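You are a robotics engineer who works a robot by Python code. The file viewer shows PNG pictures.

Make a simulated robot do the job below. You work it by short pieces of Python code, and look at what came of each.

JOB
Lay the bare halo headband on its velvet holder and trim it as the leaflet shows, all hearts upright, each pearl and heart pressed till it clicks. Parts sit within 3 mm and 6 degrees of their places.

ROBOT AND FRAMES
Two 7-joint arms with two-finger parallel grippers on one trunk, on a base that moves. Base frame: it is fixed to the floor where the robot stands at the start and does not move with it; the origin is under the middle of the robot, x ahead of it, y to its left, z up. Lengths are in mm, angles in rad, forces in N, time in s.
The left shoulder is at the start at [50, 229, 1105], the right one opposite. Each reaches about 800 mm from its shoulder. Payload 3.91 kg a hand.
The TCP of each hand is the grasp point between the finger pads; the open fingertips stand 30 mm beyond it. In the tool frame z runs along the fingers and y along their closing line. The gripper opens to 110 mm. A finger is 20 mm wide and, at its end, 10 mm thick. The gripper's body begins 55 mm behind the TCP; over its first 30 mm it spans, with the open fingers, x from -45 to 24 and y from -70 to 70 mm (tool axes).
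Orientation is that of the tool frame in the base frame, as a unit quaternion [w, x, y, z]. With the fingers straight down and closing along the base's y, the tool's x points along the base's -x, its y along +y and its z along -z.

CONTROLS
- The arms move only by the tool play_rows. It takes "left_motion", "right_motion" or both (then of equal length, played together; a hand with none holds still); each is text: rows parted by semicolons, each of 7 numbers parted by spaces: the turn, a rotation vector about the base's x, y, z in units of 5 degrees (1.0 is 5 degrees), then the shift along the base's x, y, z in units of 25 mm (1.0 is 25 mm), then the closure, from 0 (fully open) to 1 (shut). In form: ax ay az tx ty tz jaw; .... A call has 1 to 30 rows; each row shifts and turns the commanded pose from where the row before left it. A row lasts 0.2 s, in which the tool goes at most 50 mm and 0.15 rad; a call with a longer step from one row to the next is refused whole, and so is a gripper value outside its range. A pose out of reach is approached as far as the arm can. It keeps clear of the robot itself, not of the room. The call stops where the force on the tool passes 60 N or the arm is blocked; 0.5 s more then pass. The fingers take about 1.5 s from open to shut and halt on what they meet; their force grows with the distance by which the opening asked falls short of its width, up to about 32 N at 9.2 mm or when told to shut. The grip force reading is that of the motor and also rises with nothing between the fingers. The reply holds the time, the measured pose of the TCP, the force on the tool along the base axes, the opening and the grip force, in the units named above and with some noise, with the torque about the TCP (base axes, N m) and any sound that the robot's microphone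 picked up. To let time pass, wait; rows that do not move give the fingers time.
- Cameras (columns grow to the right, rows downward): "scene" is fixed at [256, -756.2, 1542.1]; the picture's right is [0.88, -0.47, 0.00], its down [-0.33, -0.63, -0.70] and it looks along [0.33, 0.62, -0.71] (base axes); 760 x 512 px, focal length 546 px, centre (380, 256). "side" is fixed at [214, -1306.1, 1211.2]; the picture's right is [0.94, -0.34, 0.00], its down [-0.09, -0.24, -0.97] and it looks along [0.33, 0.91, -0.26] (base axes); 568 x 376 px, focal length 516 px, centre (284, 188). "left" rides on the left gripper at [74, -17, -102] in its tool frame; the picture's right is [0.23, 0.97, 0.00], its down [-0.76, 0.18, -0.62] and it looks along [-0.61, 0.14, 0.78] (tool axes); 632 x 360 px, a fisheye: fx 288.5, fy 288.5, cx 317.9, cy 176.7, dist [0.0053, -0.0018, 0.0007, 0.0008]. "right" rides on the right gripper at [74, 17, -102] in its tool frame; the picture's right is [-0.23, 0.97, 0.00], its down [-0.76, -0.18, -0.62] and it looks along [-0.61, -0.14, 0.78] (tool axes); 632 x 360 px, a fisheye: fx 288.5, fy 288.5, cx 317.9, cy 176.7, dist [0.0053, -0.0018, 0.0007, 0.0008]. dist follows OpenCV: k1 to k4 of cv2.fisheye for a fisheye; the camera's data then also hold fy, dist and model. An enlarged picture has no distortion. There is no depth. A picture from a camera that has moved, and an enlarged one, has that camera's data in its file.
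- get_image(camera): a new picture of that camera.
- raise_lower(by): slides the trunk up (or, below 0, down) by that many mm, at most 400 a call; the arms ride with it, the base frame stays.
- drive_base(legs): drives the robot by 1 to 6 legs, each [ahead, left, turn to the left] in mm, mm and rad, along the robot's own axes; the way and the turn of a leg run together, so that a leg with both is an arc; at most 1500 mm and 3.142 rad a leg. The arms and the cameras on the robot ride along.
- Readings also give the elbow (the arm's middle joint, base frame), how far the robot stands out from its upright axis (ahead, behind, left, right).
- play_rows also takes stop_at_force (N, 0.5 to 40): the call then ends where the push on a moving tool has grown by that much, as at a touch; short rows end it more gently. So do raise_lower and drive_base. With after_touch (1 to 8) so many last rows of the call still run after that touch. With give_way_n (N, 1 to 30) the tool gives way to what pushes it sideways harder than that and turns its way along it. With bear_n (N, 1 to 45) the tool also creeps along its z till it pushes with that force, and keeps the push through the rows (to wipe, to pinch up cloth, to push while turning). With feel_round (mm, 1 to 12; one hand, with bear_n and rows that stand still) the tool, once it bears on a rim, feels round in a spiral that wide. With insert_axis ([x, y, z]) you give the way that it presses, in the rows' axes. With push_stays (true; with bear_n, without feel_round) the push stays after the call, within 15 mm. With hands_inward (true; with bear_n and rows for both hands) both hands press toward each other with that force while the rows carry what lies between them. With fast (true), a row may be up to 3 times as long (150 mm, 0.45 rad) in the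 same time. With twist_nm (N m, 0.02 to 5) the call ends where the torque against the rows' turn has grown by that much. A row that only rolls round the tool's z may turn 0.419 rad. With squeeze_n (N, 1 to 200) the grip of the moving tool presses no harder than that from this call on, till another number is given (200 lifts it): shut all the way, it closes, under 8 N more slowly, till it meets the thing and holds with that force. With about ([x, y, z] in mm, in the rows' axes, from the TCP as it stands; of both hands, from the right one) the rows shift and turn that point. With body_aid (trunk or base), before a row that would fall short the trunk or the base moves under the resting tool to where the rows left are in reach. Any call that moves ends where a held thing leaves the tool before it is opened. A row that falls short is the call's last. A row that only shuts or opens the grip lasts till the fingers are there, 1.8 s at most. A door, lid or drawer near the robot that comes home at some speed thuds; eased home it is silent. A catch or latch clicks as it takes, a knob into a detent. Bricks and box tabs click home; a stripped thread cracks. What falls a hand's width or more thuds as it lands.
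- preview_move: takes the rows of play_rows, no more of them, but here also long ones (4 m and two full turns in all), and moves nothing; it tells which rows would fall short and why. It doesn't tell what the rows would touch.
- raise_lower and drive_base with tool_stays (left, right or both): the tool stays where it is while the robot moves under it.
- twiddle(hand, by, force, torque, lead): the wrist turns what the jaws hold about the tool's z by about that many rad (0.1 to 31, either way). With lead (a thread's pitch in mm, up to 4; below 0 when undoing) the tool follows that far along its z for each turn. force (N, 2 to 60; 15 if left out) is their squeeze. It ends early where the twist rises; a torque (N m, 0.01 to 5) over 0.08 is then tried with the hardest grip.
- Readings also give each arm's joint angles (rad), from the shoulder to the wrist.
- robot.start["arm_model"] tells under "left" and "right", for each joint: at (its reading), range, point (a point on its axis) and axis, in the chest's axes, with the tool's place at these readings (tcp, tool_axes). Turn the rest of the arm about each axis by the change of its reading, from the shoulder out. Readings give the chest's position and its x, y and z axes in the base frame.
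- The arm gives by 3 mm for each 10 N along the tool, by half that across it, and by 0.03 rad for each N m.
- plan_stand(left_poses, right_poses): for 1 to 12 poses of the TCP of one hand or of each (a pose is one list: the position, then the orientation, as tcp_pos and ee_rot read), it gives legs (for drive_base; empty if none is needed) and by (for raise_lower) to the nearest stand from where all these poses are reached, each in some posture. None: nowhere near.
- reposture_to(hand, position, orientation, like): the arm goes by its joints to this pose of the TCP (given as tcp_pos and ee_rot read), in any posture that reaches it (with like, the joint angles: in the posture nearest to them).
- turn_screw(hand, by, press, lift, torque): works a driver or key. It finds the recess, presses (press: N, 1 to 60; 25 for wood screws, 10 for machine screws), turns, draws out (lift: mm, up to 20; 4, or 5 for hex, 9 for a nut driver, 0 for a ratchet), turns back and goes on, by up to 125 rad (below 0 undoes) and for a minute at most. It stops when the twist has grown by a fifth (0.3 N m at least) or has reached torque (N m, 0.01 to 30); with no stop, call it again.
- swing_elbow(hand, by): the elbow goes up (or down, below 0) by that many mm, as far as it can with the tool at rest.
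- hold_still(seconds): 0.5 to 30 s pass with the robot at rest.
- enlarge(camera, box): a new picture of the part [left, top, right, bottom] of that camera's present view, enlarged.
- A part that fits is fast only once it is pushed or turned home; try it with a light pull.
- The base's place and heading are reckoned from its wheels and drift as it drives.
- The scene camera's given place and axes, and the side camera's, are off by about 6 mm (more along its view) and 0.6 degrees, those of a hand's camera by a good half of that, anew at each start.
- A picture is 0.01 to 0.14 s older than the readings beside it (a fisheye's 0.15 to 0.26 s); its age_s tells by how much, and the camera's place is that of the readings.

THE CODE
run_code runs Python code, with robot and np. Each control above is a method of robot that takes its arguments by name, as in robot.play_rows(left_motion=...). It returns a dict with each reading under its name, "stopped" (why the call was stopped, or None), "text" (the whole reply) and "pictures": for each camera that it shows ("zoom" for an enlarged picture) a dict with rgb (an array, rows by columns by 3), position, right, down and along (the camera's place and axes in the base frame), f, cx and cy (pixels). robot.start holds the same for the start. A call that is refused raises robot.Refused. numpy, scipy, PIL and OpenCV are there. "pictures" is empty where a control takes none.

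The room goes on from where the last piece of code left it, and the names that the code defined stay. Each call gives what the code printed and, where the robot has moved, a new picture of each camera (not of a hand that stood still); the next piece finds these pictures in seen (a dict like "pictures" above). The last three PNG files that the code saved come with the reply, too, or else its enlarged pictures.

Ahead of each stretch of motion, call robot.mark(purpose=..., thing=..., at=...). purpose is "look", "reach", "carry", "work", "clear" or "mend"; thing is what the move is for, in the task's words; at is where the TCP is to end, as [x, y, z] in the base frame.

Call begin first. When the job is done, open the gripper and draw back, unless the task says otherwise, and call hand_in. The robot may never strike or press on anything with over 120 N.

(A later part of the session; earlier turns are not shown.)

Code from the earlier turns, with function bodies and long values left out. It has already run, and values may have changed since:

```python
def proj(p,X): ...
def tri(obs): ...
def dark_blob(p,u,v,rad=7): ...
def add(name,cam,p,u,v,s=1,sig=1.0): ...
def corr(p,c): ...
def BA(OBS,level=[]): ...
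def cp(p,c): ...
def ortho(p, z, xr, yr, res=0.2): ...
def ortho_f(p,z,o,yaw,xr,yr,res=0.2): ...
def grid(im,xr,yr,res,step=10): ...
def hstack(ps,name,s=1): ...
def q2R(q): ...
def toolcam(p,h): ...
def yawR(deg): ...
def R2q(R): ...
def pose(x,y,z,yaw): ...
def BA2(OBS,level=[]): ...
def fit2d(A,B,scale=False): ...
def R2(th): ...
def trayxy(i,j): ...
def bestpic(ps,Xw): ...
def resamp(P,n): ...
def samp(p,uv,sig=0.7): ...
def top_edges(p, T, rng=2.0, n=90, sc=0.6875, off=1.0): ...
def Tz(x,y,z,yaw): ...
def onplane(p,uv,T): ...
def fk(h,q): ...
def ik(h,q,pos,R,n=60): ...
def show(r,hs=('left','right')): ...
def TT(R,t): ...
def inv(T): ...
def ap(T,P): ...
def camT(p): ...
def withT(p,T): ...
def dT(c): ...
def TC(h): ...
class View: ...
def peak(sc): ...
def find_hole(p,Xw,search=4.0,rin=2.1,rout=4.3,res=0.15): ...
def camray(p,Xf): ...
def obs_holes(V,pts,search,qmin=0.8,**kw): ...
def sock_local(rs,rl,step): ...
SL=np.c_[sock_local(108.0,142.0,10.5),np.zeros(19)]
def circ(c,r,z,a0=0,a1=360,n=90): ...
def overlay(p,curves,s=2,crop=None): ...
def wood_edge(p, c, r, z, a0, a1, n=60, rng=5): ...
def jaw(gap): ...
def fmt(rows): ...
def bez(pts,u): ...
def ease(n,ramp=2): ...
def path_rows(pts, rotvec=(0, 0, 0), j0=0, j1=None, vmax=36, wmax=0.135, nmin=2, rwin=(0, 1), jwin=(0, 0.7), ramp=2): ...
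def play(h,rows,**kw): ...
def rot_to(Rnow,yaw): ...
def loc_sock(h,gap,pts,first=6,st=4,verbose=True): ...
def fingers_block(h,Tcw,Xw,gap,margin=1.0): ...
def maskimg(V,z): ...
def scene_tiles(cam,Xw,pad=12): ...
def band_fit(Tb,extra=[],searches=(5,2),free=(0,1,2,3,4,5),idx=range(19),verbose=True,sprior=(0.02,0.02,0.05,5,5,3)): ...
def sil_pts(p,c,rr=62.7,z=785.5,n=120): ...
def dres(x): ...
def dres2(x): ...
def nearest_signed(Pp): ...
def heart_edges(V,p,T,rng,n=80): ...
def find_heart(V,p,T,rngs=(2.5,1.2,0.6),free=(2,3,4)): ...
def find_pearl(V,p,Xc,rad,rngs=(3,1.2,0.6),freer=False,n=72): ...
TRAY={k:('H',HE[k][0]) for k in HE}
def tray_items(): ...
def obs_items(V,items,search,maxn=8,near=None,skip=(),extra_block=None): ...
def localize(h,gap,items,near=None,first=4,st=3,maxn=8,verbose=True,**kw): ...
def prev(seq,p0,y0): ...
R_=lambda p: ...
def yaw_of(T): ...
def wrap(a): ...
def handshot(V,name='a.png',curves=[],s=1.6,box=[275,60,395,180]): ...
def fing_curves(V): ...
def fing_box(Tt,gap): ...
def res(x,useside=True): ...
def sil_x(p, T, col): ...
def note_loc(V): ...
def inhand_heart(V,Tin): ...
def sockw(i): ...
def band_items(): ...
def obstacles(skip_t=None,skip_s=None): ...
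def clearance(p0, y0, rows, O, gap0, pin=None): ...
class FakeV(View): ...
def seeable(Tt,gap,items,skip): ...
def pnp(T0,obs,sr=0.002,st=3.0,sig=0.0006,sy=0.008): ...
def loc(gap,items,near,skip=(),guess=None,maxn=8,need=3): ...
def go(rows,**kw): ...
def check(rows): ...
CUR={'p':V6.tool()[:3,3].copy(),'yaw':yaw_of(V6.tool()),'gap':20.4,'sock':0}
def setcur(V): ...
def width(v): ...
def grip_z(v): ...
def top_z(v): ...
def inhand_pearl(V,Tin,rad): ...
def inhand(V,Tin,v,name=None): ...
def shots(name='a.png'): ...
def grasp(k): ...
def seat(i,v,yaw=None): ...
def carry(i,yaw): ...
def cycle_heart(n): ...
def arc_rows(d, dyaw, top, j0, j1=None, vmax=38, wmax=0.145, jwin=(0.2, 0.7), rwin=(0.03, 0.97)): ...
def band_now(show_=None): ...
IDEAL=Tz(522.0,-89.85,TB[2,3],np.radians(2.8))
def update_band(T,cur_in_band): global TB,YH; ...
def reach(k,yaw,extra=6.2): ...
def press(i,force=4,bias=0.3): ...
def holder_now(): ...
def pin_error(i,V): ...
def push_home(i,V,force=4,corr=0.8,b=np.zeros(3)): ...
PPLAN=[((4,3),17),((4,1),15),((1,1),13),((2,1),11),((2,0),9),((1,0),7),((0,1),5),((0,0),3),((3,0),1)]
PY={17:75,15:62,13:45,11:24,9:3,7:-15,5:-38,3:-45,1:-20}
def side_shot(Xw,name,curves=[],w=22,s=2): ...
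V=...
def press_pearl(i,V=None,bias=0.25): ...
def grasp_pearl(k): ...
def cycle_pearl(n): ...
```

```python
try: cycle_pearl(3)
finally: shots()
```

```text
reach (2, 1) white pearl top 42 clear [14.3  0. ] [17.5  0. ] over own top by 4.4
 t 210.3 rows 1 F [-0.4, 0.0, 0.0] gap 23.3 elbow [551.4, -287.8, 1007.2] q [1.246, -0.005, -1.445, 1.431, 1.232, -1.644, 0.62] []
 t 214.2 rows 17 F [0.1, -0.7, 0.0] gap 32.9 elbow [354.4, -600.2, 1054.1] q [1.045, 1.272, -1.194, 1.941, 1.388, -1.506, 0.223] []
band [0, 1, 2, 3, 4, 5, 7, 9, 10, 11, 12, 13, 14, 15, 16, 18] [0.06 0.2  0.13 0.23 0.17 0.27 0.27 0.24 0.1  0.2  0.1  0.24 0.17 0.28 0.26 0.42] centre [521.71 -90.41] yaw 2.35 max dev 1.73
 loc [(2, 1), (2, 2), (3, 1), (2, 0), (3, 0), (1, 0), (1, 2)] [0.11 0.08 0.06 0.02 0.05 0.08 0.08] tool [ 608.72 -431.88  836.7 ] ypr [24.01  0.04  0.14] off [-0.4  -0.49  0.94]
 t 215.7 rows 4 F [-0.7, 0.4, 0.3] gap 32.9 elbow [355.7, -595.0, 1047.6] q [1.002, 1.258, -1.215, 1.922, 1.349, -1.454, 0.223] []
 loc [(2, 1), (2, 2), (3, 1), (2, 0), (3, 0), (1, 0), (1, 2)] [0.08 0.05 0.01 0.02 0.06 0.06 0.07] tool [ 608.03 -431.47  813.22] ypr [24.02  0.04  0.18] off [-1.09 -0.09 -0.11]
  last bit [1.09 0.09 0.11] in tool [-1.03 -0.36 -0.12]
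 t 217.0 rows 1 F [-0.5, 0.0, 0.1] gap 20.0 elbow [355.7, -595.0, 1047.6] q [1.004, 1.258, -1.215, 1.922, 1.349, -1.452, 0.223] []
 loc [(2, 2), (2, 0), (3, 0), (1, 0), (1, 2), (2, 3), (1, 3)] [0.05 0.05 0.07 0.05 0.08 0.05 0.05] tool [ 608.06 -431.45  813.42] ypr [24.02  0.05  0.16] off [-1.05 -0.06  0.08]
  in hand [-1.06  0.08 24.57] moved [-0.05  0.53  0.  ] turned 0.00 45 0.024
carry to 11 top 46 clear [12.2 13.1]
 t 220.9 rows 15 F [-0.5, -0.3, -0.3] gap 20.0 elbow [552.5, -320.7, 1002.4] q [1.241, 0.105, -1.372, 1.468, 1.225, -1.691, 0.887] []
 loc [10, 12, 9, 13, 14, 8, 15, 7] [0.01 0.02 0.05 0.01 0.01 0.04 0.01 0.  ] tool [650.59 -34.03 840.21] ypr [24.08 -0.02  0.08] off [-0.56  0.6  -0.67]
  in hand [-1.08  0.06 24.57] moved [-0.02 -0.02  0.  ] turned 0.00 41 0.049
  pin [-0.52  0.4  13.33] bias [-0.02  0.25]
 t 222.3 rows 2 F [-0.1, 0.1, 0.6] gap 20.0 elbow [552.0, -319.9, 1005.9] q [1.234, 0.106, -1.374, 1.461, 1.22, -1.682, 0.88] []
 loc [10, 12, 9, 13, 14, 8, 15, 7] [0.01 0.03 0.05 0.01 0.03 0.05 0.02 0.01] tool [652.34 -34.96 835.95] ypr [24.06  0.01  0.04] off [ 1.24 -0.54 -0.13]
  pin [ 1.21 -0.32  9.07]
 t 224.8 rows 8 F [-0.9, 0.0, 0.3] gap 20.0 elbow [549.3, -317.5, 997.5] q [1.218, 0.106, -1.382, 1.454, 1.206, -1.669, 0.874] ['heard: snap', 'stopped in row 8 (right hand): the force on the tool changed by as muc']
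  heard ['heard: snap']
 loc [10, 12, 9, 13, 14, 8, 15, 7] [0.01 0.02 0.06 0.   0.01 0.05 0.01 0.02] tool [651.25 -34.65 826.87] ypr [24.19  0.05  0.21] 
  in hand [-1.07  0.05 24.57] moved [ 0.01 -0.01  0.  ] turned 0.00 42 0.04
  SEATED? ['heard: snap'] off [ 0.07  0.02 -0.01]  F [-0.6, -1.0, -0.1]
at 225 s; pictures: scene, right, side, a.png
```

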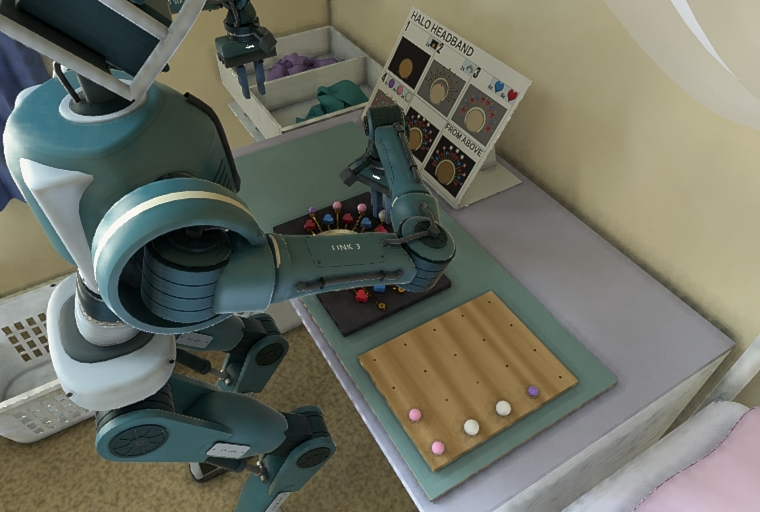

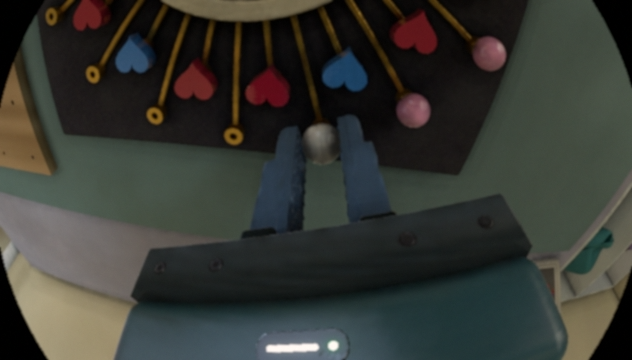

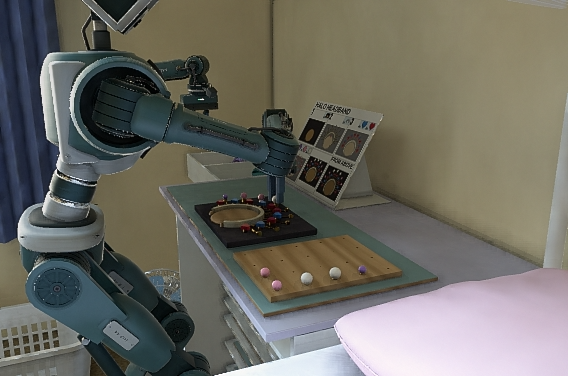

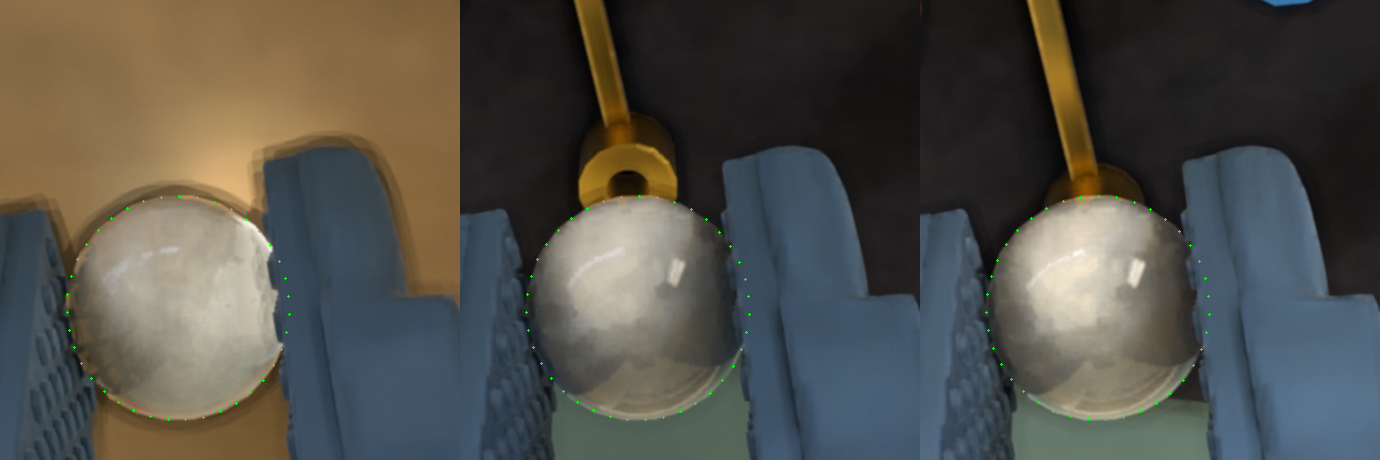

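```python
try: cycle_pearl(4)
finally: shots()
```

```text
reach (2, 0) white pearl top 48 clear [12.5  0. ] [17.1  0. ] over own top by 3.9
 t 225.9 rows 1 F [0.1, -0.7, 0.3] gap 27.0 elbow [549.3, -317.5, 997.5] q [1.218, 0.106, -1.382, 1.454, 1.206, -1.669, 0.874] []
 t 229.8 rows 17 F [-0.6, -0.1, 0.3] gap 33.1 elbow [329.1, -605.5, 1063.5] q [0.969, 1.354, -1.114, 1.826, 1.417, -1.475, 0.4] []
band [0, 1, 2, 3, 4, 5, 6, 7, 8, 9, 10, 11, 12, 13, 14, 15, 16, 18] [0.06 0.19 0.09 0.27 0.14 0.3  0.17 0.31 0.13 0.25 0.13 0.19 0.12 0.25 0.23 0.29 0.32 0.45] centre [522.18 -90.17] yaw 2.27 max dev 1.68
 loc [(2, 0), (1, 0), (3, 0), (3, 1), (2, 2), (3, 2), (2, 3), (3, 3)] [0.04 0.01 0.02 0.06 0.15 0.02 0.02 0.14] tool [ 611.52 -493.25  836.53] ypr [2.84 0.06 0.03] off [-0.51 -1.94  0.77]
 t 231.5 rows 4 F [-0.6, -0.2, 0.0] gap 33.1 elbow [334.4, -603.5, 1055.5] q [0.93, 1.332, -1.133, 1.805, 1.386, -1.422, 0.403] []
 loc [(2, 0), (1, 0), (3, 0), (3, 1), (2, 2), (3, 2), (2, 3), (3, 3)] [0.02 0.01 0.03 0.04 0.02 0.03 0.02 0.07] tool [ 611.86 -490.12  813.4 ] ypr [2.85 0.04 0.06] off [-0.18  1.2   0.06]
  last bit [ 0.18 -1.2  -0.06] in tool [-0.12 -1.21  0.06]
 t 232.8 rows 2 F [0.4, 0.1, -0.3] gap 20.0 elbow [336.2, -604.3, 1053.3] q [0.93, 1.332, -1.133, 1.799, 1.388, -1.422, 0.398] []
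 loc [(1, 0), (3, 0), (3, 1), (2, 2), (3, 2), (2, 3), (3, 3)] [0.01 0.07 0.04 0.04 0.02 0.04 0.06] tool [ 613.13 -492.01  813.44] ypr [2.85 0.04 0.05] off [ 1.1  -0.69  0.1 ]
  in hand [ 0.79  0.04 24.6 ] moved [-0.25 -0.68  0.  ] turned 0.00 45 0.024
carry to 9 top 46 clear [18.4 16. ]
 t 237.0 rows 16 F [-0.4, 0.3, -0.6] gap 20.0 elbow [543.0, -359.8, 997.4] q [1.21, 0.236, -1.316, 1.539, 1.211, -1.716, 1.18] []
 loc [8, 10, 7, 11, 12, 6, 5, 13] [0.04 0.03 0.07 0.05 0.   0.06 0.04 0.03] tool [665.15 -84.08 839.76] ypr [ 2.86  0.09 -0.01] off [ 0.29  0.46 -1.14]
  in hand [ 0.79  0.02 24.6 ] moved [-0.01 -0.02  0.  ] turned 0.00 41 0.035
  pin [ 0.27  0.18 12.87] bias [-0.04  0.25]
 t 238.2 rows 2 F [-0.1, -0.1, -0.1] gap 20.0 elbow [541.8, -359.8, 997.1] q [1.203, 0.236, -1.321, 1.538, 1.204, -1.71, 1.18] []
 loc [8, 10, 7, 11, 12, 6, 5, 13] [0.05 0.03 0.04 0.05 0.   0.03 0.04 0.05] tool [664.16 -83.48 835.84] ypr [ 2.86 -0.01 -0.05] off [-0.71  0.79 -0.26]
  pin [-0.68  1.02  8.94]
 t 240.9 rows 8 F [0.0, 0.5, -0.2] gap 20.0 elbow [542.0, -358.8, 991.8] q [1.19, 0.236, -1.33, 1.525, 1.19, -1.695, 1.171] ['heard: snap', 'stopped in row 8 (right hand): the force on the tool changed by as muc']
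  heard ['heard: snap']
 loc [8, 10, 7, 11, 12, 6, 5, 13] [0.04 0.03 0.04 0.06 0.01 0.02 0.03 0.04] tool [665.08 -85.   826.65] ypr [ 2.73 -0.01 -0.19] 
  in hand [ 0.79  0.02 24.6 ] moved [0.01 0.   0.  ] turned 0.00 43 0.055
  SEATED? ['heard: snap'] off [ 0.23 -0.55 -0.25]  F [-0.5, 0.9, -0.4]
at 241 s; pictures: scene, right, side, a.png
```

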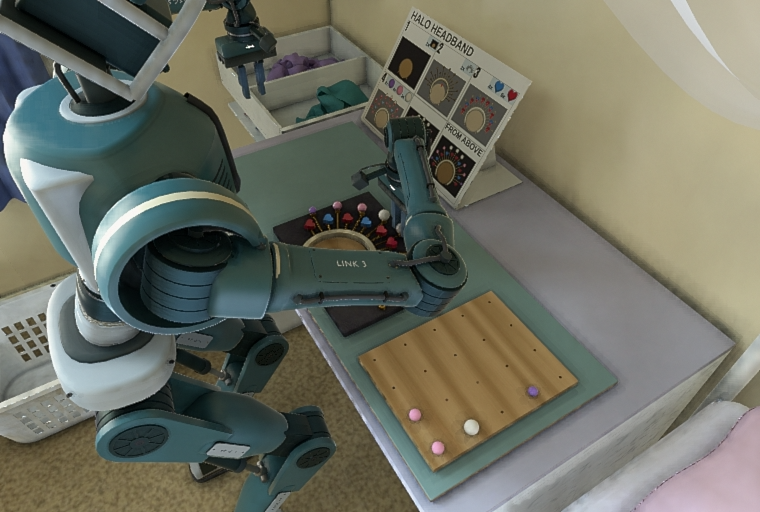

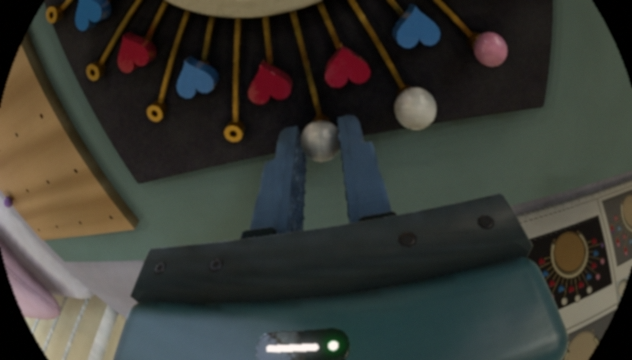

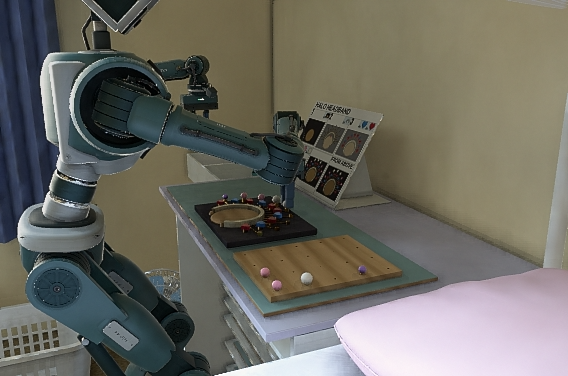

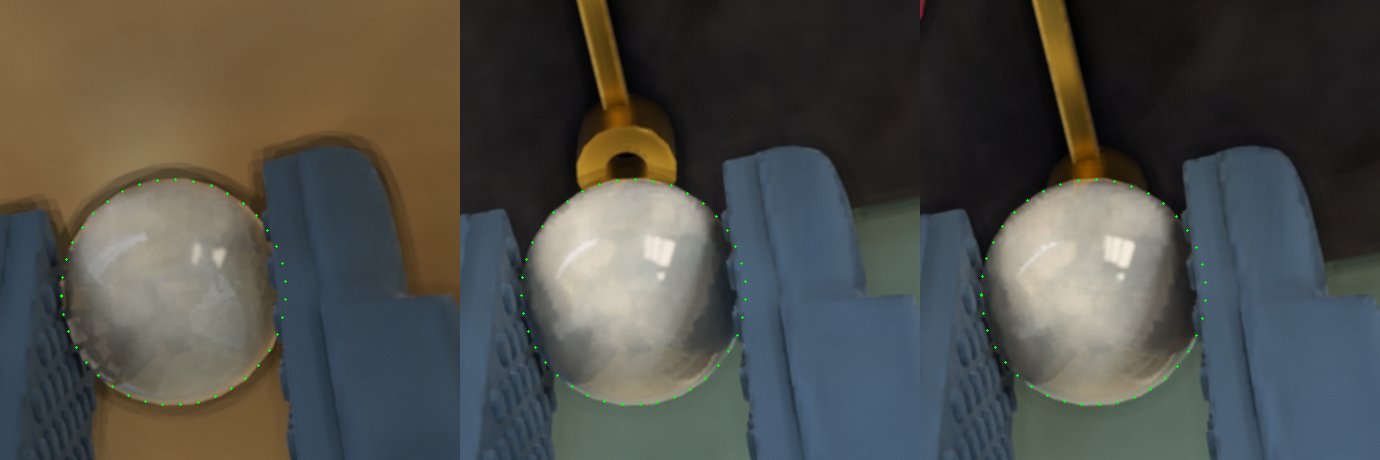

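```python
def grasp_pearl(k):
    v=TRAY[k]; it=tray_items(); gp=np.r_[trayxy(*k),grip_z(v)]
    V=loc(CUR['gap'],it,gp,guess=CUR['p']); setcur(V)
    own=[(o,e) for o,e in zip(V.ob,V.e) if o[0]==k]
    if own and own[0][1]>0.4: raise RuntimeError('part is not where expected')
    d=gp-CUR['p']; d[:2]*=0.8
    r=go(path_rows([[d[0],d[1],d[2]*.35],d],j0=jaw(CUR['gap']),vmax=8,ramp=1)); robot.hold_still(seconds=0.5)
    V=loc(CUR['gap'],it,gp,guess=gp); setcur(V); d=gp-CUR['p']
    dt=V.tool()[:3,:3].T@d; print('  last bit',d,'in tool',dt); rows=[[0,0,0,0,0,0,1]]
    if abs(dt[1])>0.6 or d[2]<-1.5: rows=[[0,0,0,*(d*0.75/25),jaw(CUR['gap'])]]+rows
    r=go(np.array(rows))
    if r['stopped'] or abs(r['right_finger_gap']-width(v))>3: raise RuntimeError('bad grasp')
    robot.hold_still(seconds=0.5)
    CUR['gap']=r['right_finger_gap']; V=loc(width(v)-1,it,gp,skip=[k],guess=gp); setcur(V)
    Tin=inv(V.tool())@Tz(*it[k][1],0); CUR['Tin0']=Tin
    CUR['Tin']=inhand(V,Tin,v); CUR['part']=v; CUR['from']=k; CUR['V']=V
def press_pearl(i,V=None,bias=0.25):
    v=CUR['part']
    if V is None:
        V=loc(width(v)-1,band_items(),sockw(i),skip=[i],guess=CUR['p']); CUR['Tin']=inhand(V,CUR['Tin'],v)
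    setcur(V); b=ap(IDEAL,SL[i])-sockw(i); b*=min(0.5,bias/max(np.linalg.norm(b),1e-6))
    e=pin_error(i,V)-b; d=np.r_[-0.75*e[:2],9.2-e[2]]; print('  pin',e,'bias',b[:2])
    go(np.array([[0,0,0,d[0]*.7/25,d[1]*.7/25,d[2]*.45/25,1],[0,0,0,d[0]*.3/25,d[1]*.3/25,d[2]*.55/25,1]])); robot.hold_still(seconds=0.5)
    V=loc(width(v)-1,band_items(),sockw(i),skip=[i],guess=CUR['p']+d); e=pin_error(i,V); print('  pin',e)
    if np.hypot(e[0],e[1])>1.8: raise RuntimeError('pin far off')
    push_home(i,V,corr=0.65,b=b)
try: cycle_pearl(5)
finally: shots()
```

```text
reach (1, 0) white pearl top 48 clear [13.2  0. ] [16.4  0. ] over own top by 4.0
 t 241.9 rows 1 F [-0.3, 0.1, -1.0] gap 27.0 elbow [542.0, -358.8, 991.8] q [1.19, 0.234, -1.33, 1.525, 1.19, -1.696, 1.171] []
 t 245.5 rows 16 F [0.1, 0.1, -0.2] gap 33.0 elbow [281.1, -615.7, 1096.7] q [0.86, 1.552, -1.098, 2.032, 1.452, -1.368, 0.74] []
band [0, 1, 2, 3, 4, 5, 6, 7, 8, 9, 10, 11, 12, 13, 14, 15, 16, 18] [0.06 0.26 0.09 0.27 0.12 0.34 0.15 0.31 0.13 0.2  0.13 0.16 0.08 0.18 0.18 0.31 0.27 0.4 ] centre [522.79 -89.83] yaw 2.36 max dev 1.88
 loc [(1, 0), (1, 1), (0, 0), (2, 1), (1, 2), (3, 1), (2, 2), (3, 2)] [0.06 0.31 0.03 0.09 0.02 0.03 0.02 0.04] tool [ 551.19 -495.29  837.06] ypr [-14.52   0.24  -0.2 ] off [-0.91 -1.06  1.3 ]
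 t 247.3 rows 4 F [0.5, -0.2, 0.2] gap 33.0 elbow [287.1, -616.1, 1084.0] q [0.822, 1.522, -1.127, 2.009, 1.408, -1.316, 0.752] []
 loc [(1, 0), (1, 1), (0, 0), (2, 1), (1, 2), (2, 2), (3, 2), (1, 3)] [0.11 0.33 0.02 0.02 0.04 0.06 0.1  0.08] tool [ 552.19 -493.64  813.12] ypr [-14.52   0.15  -0.15] off [ 0.09  0.59 -0.22]
  last bit [-0.09 -0.59  0.22] in tool [-0.06 -0.59 -0.22]
 t 248.5 rows 1 F [0.0, -1.1, 1.2] gap 20.1 elbow [287.1, -616.1, 1084.0] q [0.822, 1.522, -1.126, 2.009, 1.407, -1.316, 0.761] []
 loc [(1, 1), (0, 0), (2, 1), (1, 2), (2, 2), (3, 2), (1, 3), (2, 3)] [0.33 0.06 0.08 0.08 0.05 0.05 0.07 0.05] tool [ 552.25 -493.58  813.25] ypr [-15.01   0.2   -0.2 ] off [ 0.14  0.65 -0.09]
  in hand [-0.33  0.03 24.42] moved [-0.21  0.61  0.  ] turned -0.00 48 0.033
carry to 7 top 46 clear [16.7 15. ]
 t 252.5 rows 15 F [0.1, 0.0, -0.3] gap 20.1 elbow [529.7, -405.8, 986.6] q [1.157, 0.387, -1.257, 1.677, 1.203, -1.745, 1.45] []
 loc [8, 6, 9, 5, 4, 10, 3, 11] [0.04 0.04 0.03 0.05 0.05 0.02 0.03 0.04] tool [ 657.57 -133.82  839.12] ypr [-14.55   0.07   0.22] off [ 0.55  1.34 -1.6 ]
  in hand [-0.33  0.02 24.42] moved [-0.01 -0.01  0.  ] turned -0.00 46 0.031
  pin [ 0.65  1.26 12.4 ] bias [-0.1   0.23]
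 t 253.6 rows 2 F [1.0, -0.8, 0.4] gap 20.1 elbow [527.4, -407.3, 988.4] q [1.152, 0.389, -1.26, 1.677, 1.199, -1.738, 1.445] []
 loc [8, 6, 9, 5, 4, 10, 3, 11] [0.02 0.04 0.04 0.06 0.05 0.02 0.03 0.03] tool [ 657.74 -135.07  836.  ] ypr [-14.53   0.06   0.23] off [ 0.65 -0.31  0.08]
  pin [0.72 0.24 9.28]
 t 256.3 rows 8 F [0.5, -2.1, -0.2] gap 20.1 elbow [524.4, -407.5, 981.2] q [1.134, 0.393, -1.267, 1.674, 1.183, -1.719, 1.44] ['heard: snap', 'stopped in row 8 (right hand): the force on the tool changed by as muc']
  heard ['heard: snap']
 loc [8, 6, 9, 5, 4, 10, 3, 11] [0.05 0.03 0.04 0.01 0.02 0.01 0.05 0.09] tool [ 657.17 -135.2   826.51] ypr [-14.67  -0.1    0.33] 
  in hand [-0.34  0.01 24.42] moved [-0.   -0.01  0.  ] turned -0.00 47 0.052
  SEATED? ['heard: snap'] off [ 0.24  0.07 -0.2 ]  F [0.1, -0.2, 1.5]
at 257 s; pictures: scene, right, side, a.png
```

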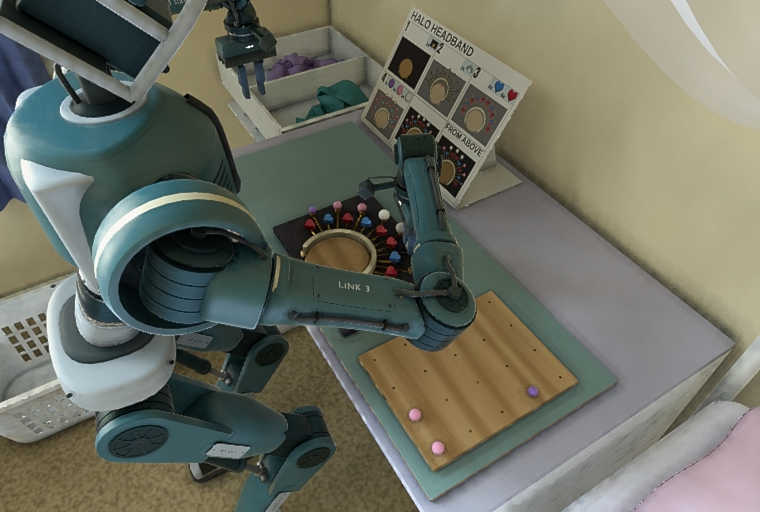

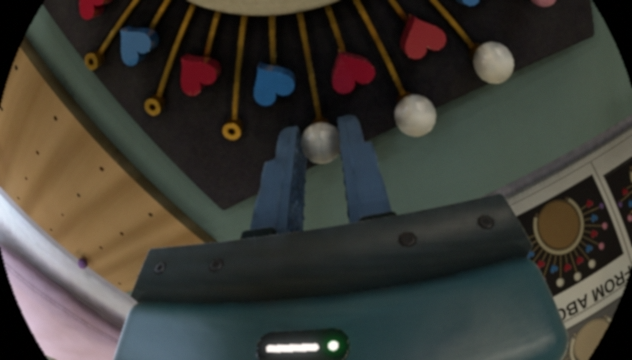

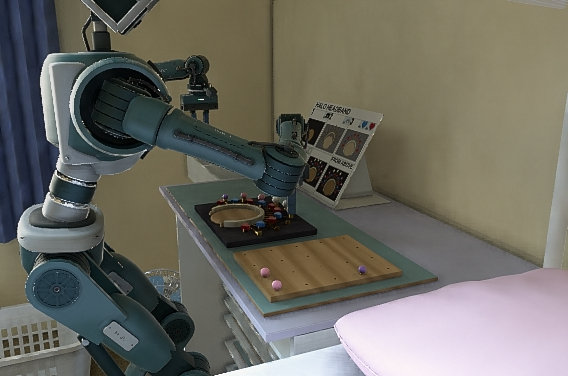

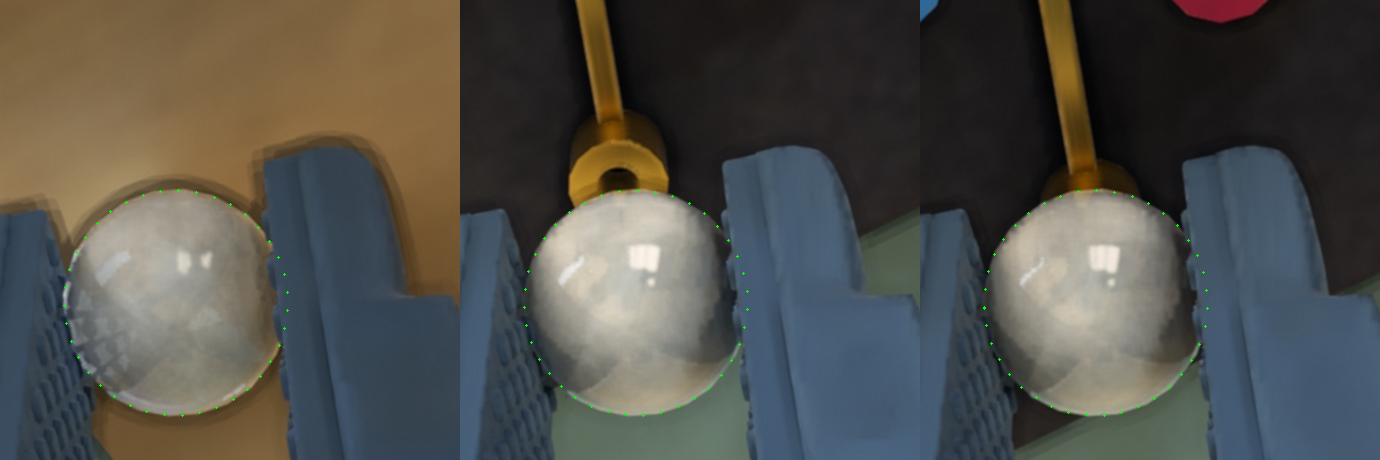

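```python
def prev_round(ns):
    p_,y_=CUR['p'].copy(),CUR['yaw']; rows=[]
    for n in ns:
        k,i=PPLAN[n]
        for q_,yy in ((np.r_[p_[:2],865],y_),(np.r_[trayxy(*k),860],PY[i]),(np.r_[trayxy(*k),811],PY[i]),(np.r_[trayxy(*k),860],PY[i]),(np.r_[sockw(i)[:2],860],PY[i]),(np.r_[sockw(i)[:2],822],PY[i])):
            rows.append([0,0,(yy-y_)/5,*((q_-p_)/25),0.8]); p_,y_=q_,yy
    print(robot.preview_move(right_motion=fmt(rows))['text'])
prev_round([6]); prev_round([7]); prev_round([6,7,8])
```

```text
every row is in reach
every row is in reach
every row is in reach
at 257 s; pictures: scene, side
```

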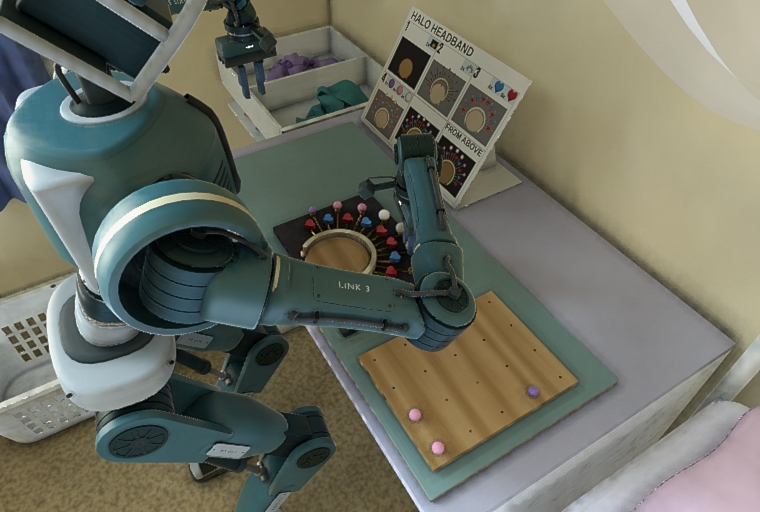

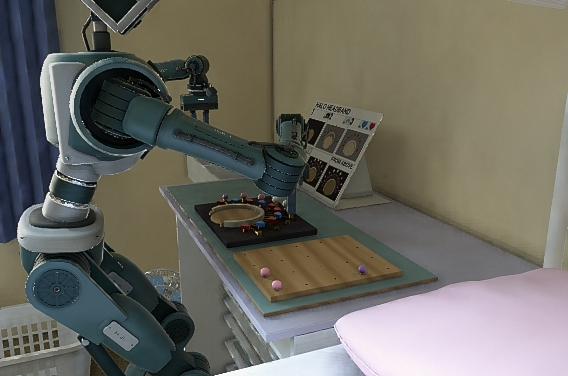

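```python
try: cycle_pearl(6)
finally: shots()
```

```text
reach (0, 1) pink pearl top 42 clear [12.2  0. ] [16.3  0. ] over own top by 2.0
 t 257.4 rows 1 F [0.2, -0.9, -0.2] gap 27.2 elbow [527.2, -406.6, 980.1] q [1.134, 0.389, -1.267, 1.672, 1.182, -1.724, 1.449] []
 t 260.6 rows 14 F [-0.3, -0.7, -0.2] gap 27.2 elbow [258.5, -617.1, 1109.3] q [0.848, 1.644, -1.187, 2.34, 1.365, -1.299, 1.395] []
band [0, 1, 2, 3, 4, 5, 6, 7, 8, 9, 10, 11, 12, 13, 14, 15, 16, 18] [0.06 0.25 0.05 0.31 0.11 0.29 0.14 0.24 0.12 0.16 0.19 0.11 0.06 0.26 0.15 0.28 0.25 0.42] centre [522.81 -89.43] yaw 2.37 max dev 1.90
 loc [(0, 1), (0, 2), (1, 2), (1, 0), (2, 1), (1, 3), (2, 2), (2, 3)] [0.16 0.19 0.13 0.04 0.15 0.07 0.05 0.04] tool [ 488.15 -438.27  830.37] ypr [-37.83  -0.07  -0.17] off [-1.11 -1.05 -1.4 ]
 t 262.4 rows 4 F [0.5, -0.2, 0.4] gap 27.2 elbow [265.3, -616.1, 1099.8] q [0.813, 1.613, -1.215, 2.32, 1.311, -1.264, 1.412] []
 loc [(0, 1), (0, 2), (1, 2), (1, 3), (2, 2), (2, 3), (3, 3)] [0.2  0.2  0.12 0.06 0.05 0.03 0.08] tool [ 489.41 -436.72  811.76] ypr [-37.81  -0.08  -0.15] off [0.15 0.5  0.42]
  last bit [-0.15 -0.5  -0.42] in tool [-0.19 -0.49  0.42]
 t 263.4 rows 1 F [-0.3, 0.8, -0.8] gap 16.0 elbow [265.3, -616.1, 1099.8] q [0.813, 1.613, -1.215, 2.32, 1.309, -1.264, 1.412] []
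 loc [(0, 2), (1, 1), (1, 2), (1, 3), (2, 2), (2, 3), (3, 3)] [0.09 0.11 0.04 0.09 0.08 0.03 0.02] tool [ 489.58 -436.72  811.8 ] ypr [-37.77  -0.07  -0.19] off [0.32 0.49 0.46]
  in hand [-0.35  0.05 24.96] moved [-0.33  0.55  0.  ] turned -0.00 42 0.024
carry to 5 top 46 clear [16.3 13. ]
 t 267.0 rows 13 F [-1.5, 0.5, 0.6] gap 16.0 elbow [508.5, -451.1, 982.1] q [1.115, 0.55, -1.23, 1.861, 1.22, -1.756, 1.88] []
 loc [4, 6, 3, 7, 2, 8, 1, 9] [0.02 0.01 0.06 0.04 0.04 0.01 0.01 0.04] tool [ 631.38 -179.36  839.14] ypr [-38.32   0.02   0.15] off [-0.5   0.45 -0.12]
  in hand [-0.3   0.07 24.96] moved [0.05 0.02 0.  ] turned -0.00 41 0.023
  pin [-0.41  0.39 13.88] bias [-0.07  0.2 ]
 t 268.1 rows 2 F [0.2, -0.6, 0.1] gap 16.0 elbow [506.9, -452.9, 983.8] q [1.107, 0.552, -1.236, 1.859, 1.213, -1.747, 1.876] []
 loc [4, 6, 3, 7, 2, 8, 1, 9] [0.03 0.02 0.06 0.07 0.03 0.03 0.04 0.02] tool [ 630.82 -180.15  834.59] ypr [-38.29  -0.05   0.2 ] off [-0.87 -0.5   0.13]
  pin [-0.99 -0.21  9.33]
 t 270.7 rows 8 F [-0.4, -0.4, 0.9] gap 16.0 elbow [504.5, -453.0, 979.3] q [1.093, 0.546, -1.244, 1.845, 1.194, -1.733, 1.868] ['heard: snap', 'stopped in row 8 (right hand): the force on the tool changed by as muc']
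  heard ['heard: snap']
 loc [4, 6, 3, 7, 2, 8, 1, 9] [0.04 0.01 0.06 0.04 0.05 0.01 0.02 0.02] tool [ 631.87 -179.94  825.28] ypr [-38.49  -0.08   0.03] 
  in hand [-0.31  0.06 24.96] moved [-0.01 -0.01  0.  ] turned -0.00 41 0.022
  SEATED? ['heard: snap'] off [-0.   -0.11  0.01]  F [0.0, -0.3, -0.7]
at 271 s; pictures: scene, right, side, a.png
```

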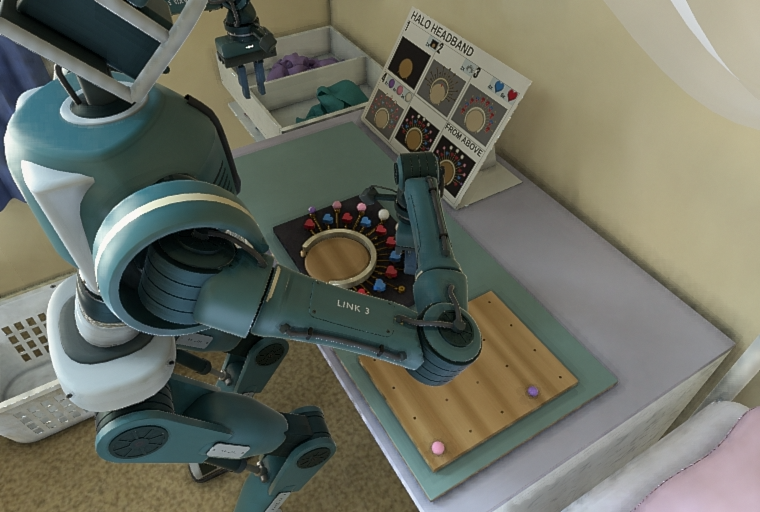

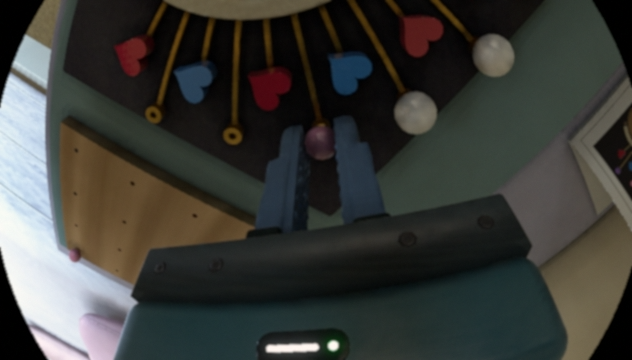

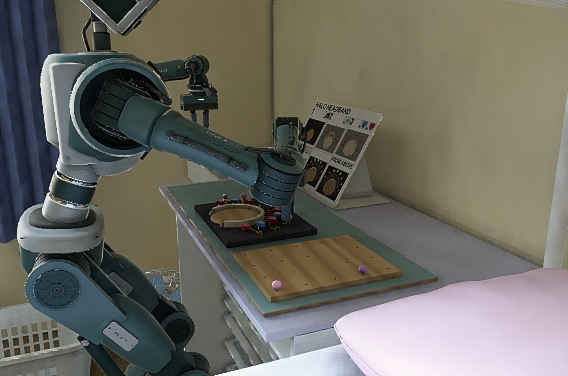

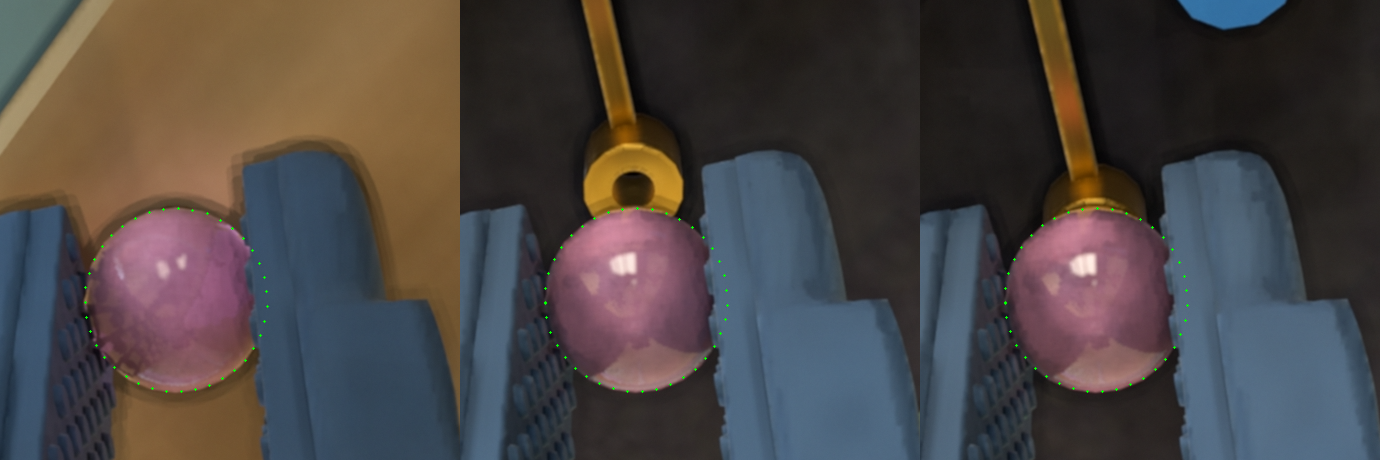

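```python
prev_round([7])
try: cycle_pearl(7)
finally: shots()
```

```text
every row is in reach
reach (0, 0) pink pearl top 42 clear [13.1  0. ] [16.5  0. ] over own top by 4.8
 t 271.8 rows 1 F [0.3, 0.1, -0.2] gap 22.9 elbow [501.7, -449.1, 979.0] q [1.094, 0.543, -1.246, 1.841, 1.194, -1.733, 1.866] []
 t 275.1 rows 14 F [0.1, 0.9, 0.1] gap 29.0 elbow [230.5, -616.9, 1128.7] q [0.888, 1.756, -1.223, 2.211, 1.47, -1.239, 1.274] []
band [0, 1, 2, 3, 4, 5, 7, 8, 9, 10, 11, 12, 13, 14, 15, 16, 18] [0.1  0.3  0.03 0.3  0.16 0.23 0.23 0.14 0.17 0.2  0.1  0.08 0.12 0.11 0.23 0.25 0.45] centre [522.96 -88.67] yaw 2.67 max dev 1.73
 loc [(0, 0), (1, 0), (1, 1), (2, 0), (1, 2), (2, 1), (2, 2), (3, 1)] [0.13 0.13 0.21 0.13 0.04 0.12 0.06 0.02] tool [ 492.54 -495.98  834.31] ypr [-44.79   0.14  -0.08] off [0.36 1.16 2.54]
 t 276.6 rows 4 F [-0.2, 0.4, 0.0] gap 29.0 elbow [235.6, -615.3, 1120.6] q [0.848, 1.728, -1.265, 2.187, 1.415, -1.176, 1.288] []
 loc [(0, 0), (1, 0), (1, 1), (1, 2), (2, 1), (2, 2), (3, 1), (4, 1)] [0.14 0.04 0.18 0.12 0.1  0.11 0.03 0.09] tool [ 491.66 -497.25  809.9 ] ypr [-44.81   0.16  -0.01] off [-0.52 -0.11 -1.44]
  last bit [0.52 0.11 1.44] in tool [-0.29  0.44 -1.44]
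 t 277.9 rows 1 F [-0.1, -0.1, -0.1] gap 16.2 elbow [235.6, -615.3, 1120.6] q [0.848, 1.73, -1.265, 2.189, 1.415, -1.176, 1.286] []
 loc [(1, 0), (1, 1), (1, 2), (2, 1), (2, 2), (3, 1), (4, 1)] [0.07 0.1  0.07 0.11 0.12 0.03 0.04] tool [ 491.83 -497.32  809.98] ypr [-44.77   0.17  -0.02] off [-0.35 -0.18 -1.36]
  in hand [-0.49  0.01 23.14] moved [-0.31 -0.37  0.  ] turned 0.00 42 0.025
carry to 3 top 46 clear [12. 13.]
 t 281.7 rows 13 F [-0.6, -0.6, -0.6] gap 16.2 elbow [483.7, -490.6, 991.6] q [1.103, 0.698, -1.269, 2.042, 1.248, -1.716, 2.046] []
 loc [2, 4, 1, 5, 0, 6, 7, 8] [0.01 0.04 0.07 0.05 0.04 0.02 0.02 0.04] tool [ 593.44 -211.06  835.06] ypr [-44.75   0.08   0.04] off [ 0.54  0.66 -2.37]
  in hand [-0.47 -0.01 23.14] moved [ 0.03 -0.02  0.  ] turned 0.00 38 0.065
  pin [ 0.63  0.93 11.63] bias [-0.14 -0.21]
 t 283.0 rows 2 F [0.7, -0.9, -0.9] gap 16.2 elbow [482.8, -491.5, 993.6] q [1.098, 0.702, -1.271, 2.042, 1.246, -1.712, 2.042] []
 loc [2, 4, 1, 5, 0, 6, 7, 8] [0.01 0.09 0.06 0.05 0.03 0.03 0.03 0.07] tool [ 592.96 -211.75  833.17] ypr [-44.72   0.02  -0.  ] off [-0.01  0.    0.54]
  pin [ 0.02 -0.02  9.74]
 t 285.7 rows 8 F [-1.0, 0.3, 0.0] gap 16.2 elbow [477.4, -492.9, 989.6] q [1.08, 0.702, -1.281, 2.032, 1.223, -1.695, 2.033] ['heard: snap', 'stopped in row 8 (right hand): the force on the tool changed by as muc']
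  heard ['heard: snap']
 loc [2, 4, 1, 5, 0, 6, 7, 8] [0.01 0.05 0.08 0.04 0.04 0.03 0.02 0.03] tool [ 593.12 -211.98  823.16] ypr [-44.76   0.08  -0.07] 
  in hand [-0.46 -0.02 23.14] moved [ 0.   -0.01  0.  ] turned 0.00 39 0.073
  SEATED? ['heard: snap'] off [ 0.14 -0.26 -0.27]  F [0.0, -0.9, 0.6]
at 286 s; pictures: scene, right, side, a.png
```

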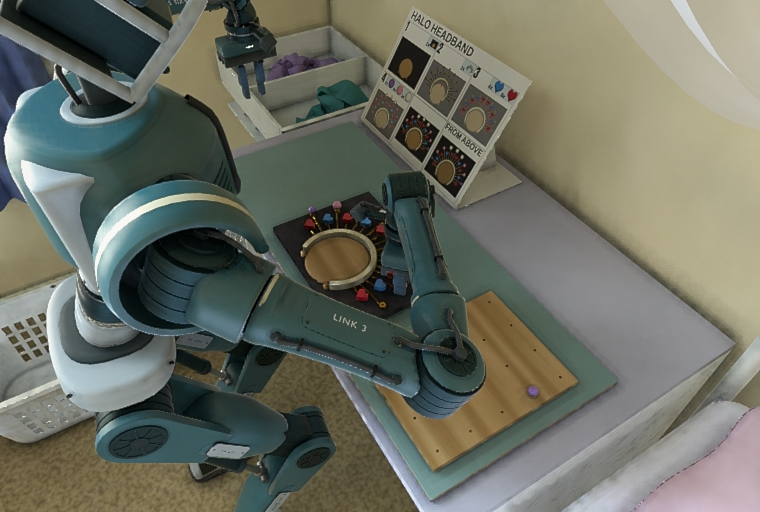

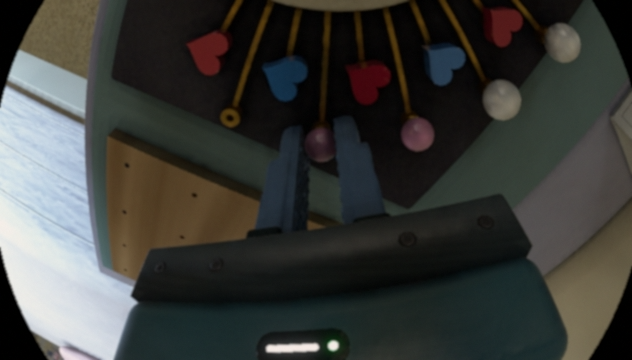

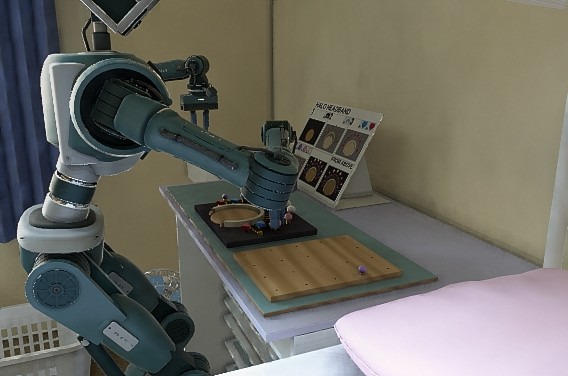

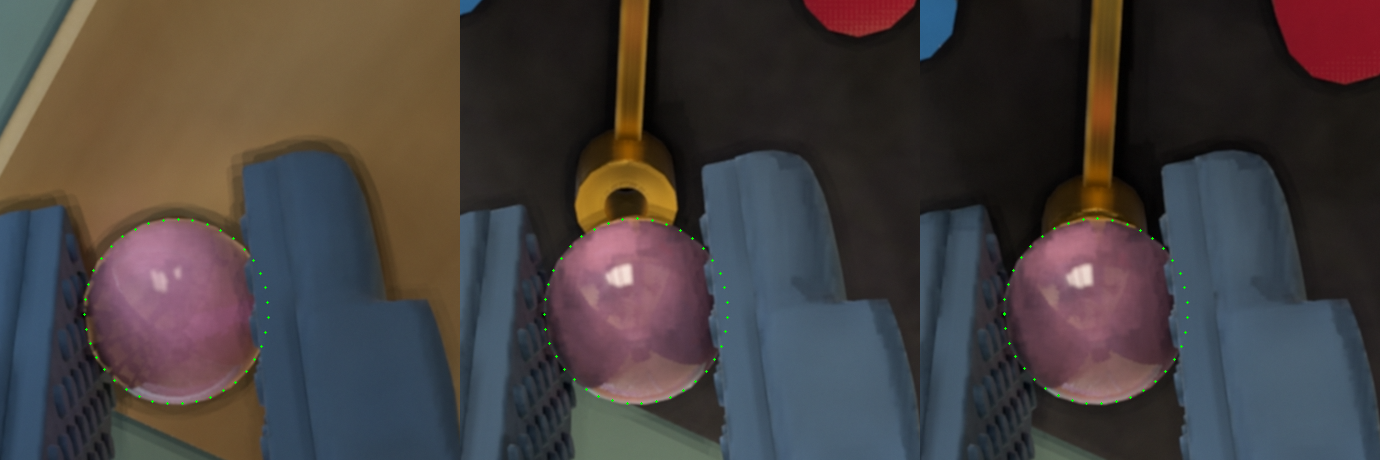

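```python
PY[1]=-35
try: cycle_pearl(8)
finally: shots()
Tb=band_now('b.png')
```

```text
reach (3, 0) purple pearl top 42 clear [8.1 0. ] [11.3  0. ] over own top by 4.1
 t 286.8 rows 1 F [0.5, 0.0, 0.2] gap 23.2 elbow [477.4, -492.9, 989.6] q [1.08, 0.7, -1.279, 2.032, 1.223, -1.696, 2.042] []
 t 289.9 rows 13 F [0.4, -0.4, -0.2] gap 23.2 elbow [384.8, -583.1, 1036.8] q [1.079, 1.159, -1.154, 1.574, 1.377, -1.534, 0.995] []
band [0, 1, 2, 3, 4, 5, 6, 7, 8, 9, 10, 11, 12, 13, 14, 15, 16, 18] [0.13 0.31 0.04 0.14 0.07 0.18 0.12 0.18 0.16 0.17 0.17 0.11 0.01 0.12 0.11 0.18 0.22 0.41] centre [523.12 -88.89] yaw 2.72 max dev 1.63
 loc [(3, 0), (3, 1), (2, 0), (4, 1), (4, 2)] [0.18 0.23 0.06 0.08 0.13] tool [ 673.33 -490.69  829.9 ] ypr [-35.43  -0.27  -0.19] off [ 1.37 -2.29  1.12]
 t 291.5 rows 4 F [-0.5, -0.9, -0.3] gap 23.2 elbow [381.3, -581.3, 1033.5] q [1.038, 1.155, -1.166, 1.576, 1.358, -1.485, 1.004] []
 loc [(3, 0), (3, 1), (2, 0), (4, 1), (1, 0), (4, 2)] [0.18 0.1  0.1  0.09 0.05 0.11] tool [ 670.21 -488.37  809.7 ] ypr [-35.47  -0.19  -0.22] off [-1.76  0.03 -0.13]
  last bit [ 1.76 -0.03  0.13] in tool [-1.45  0.99 -0.13]
 t 292.7 rows 2 F [0.0, 0.6, -0.6] gap 13.2 elbow [384.2, -584.7, 1033.9] q [1.04, 1.15, -1.166, 1.571, 1.358, -1.487, 1.002] []
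 loc [(3, 1), (2, 0), (4, 0), (4, 1), (1, 0), (4, 2)] [0.09 0.06 0.1  0.09 0.08 0.13] tool [ 671.68 -487.92  809.73] ypr [-35.46  -0.15  -0.23] off [-0.28  0.48 -0.1 ]
  in hand [-0.79 -0.02 24.4 ] moved [-0.34  0.11  0.  ] turned 0.00 36 0.059
carry to 1 top 46 clear [12.3 13. ]
 t 296.3 rows 13 F [0.2, 0.2, -1.4] gap 13.2 elbow [457.7, -519.2, 992.1] q [1.068, 0.806, -1.272, 2.238, 1.255, -1.716, 1.963] []
 loc [0, 2, 3, 4, 5, 6, 7, 9] [0.02 0.02 0.07 0.01 0.07 0.03 0.06 0.05] tool [ 545.12 -228.15  836.33] ypr [-34.9    0.21   0.16] off [ 1.11  0.64 -0.87]
  in hand [-0.79  0.07 24.4 ] moved [-0.    0.09  0.  ] turned 0.00 31 0.068
  pin [ 1.29  1.05 13.13] bias [-0.18 -0.18]
 t 297.4 rows 2 F [0.8, -0.4, 0.2] gap 13.2 elbow [458.4, -519.1, 991.8] q [1.059, 0.813, -1.278, 2.241, 1.246, -1.709, 1.962] []
 loc [0, 2, 3, 4, 5, 6, 7, 9] [0.02 0.04 0.07 0.06 0.08 0.06 0.04 0.01] tool [ 543.66 -229.58  832.32] ypr [-34.91   0.13   0.15] off [-0.5  -0.64 -0.08]
  pin [-0.32 -0.59  9.12]
 t 300.0 rows 8 F [0.1, 0.1, 0.4] gap 13.2 elbow [458.6, -520.6, 989.7] q [1.04, 0.808, -1.29, 2.229, 1.216, -1.693, 1.955] ['heard: snap', 'stopped in row 8 (right hand): the force on the tool changed by as muc']
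  heard ['heard: snap']
 loc [0, 2, 3, 4, 5, 6, 7] [0.03 0.04 0.11 0.04 0.07 0.06 0.07] tool [ 544.23 -229.11  822.87] ypr [-34.89   0.1    0.01] 
  in hand [-0.78  0.02 24.4 ] moved [ 0.   -0.06  0.  ] turned 0.00 33 0.069
  SEATED? ['heard: snap'] off [ 0.2  -0.27 -0.33]  F [-1.8, -2.2, 0.4]
band [14, 15, 16, 18] [0.15 0.07 0.04 0.11] centre [522.25 -87.68] yaw 2.73 max dev 2.22
at 301 s; pictures: scene, right, side, a.png, b.png
```

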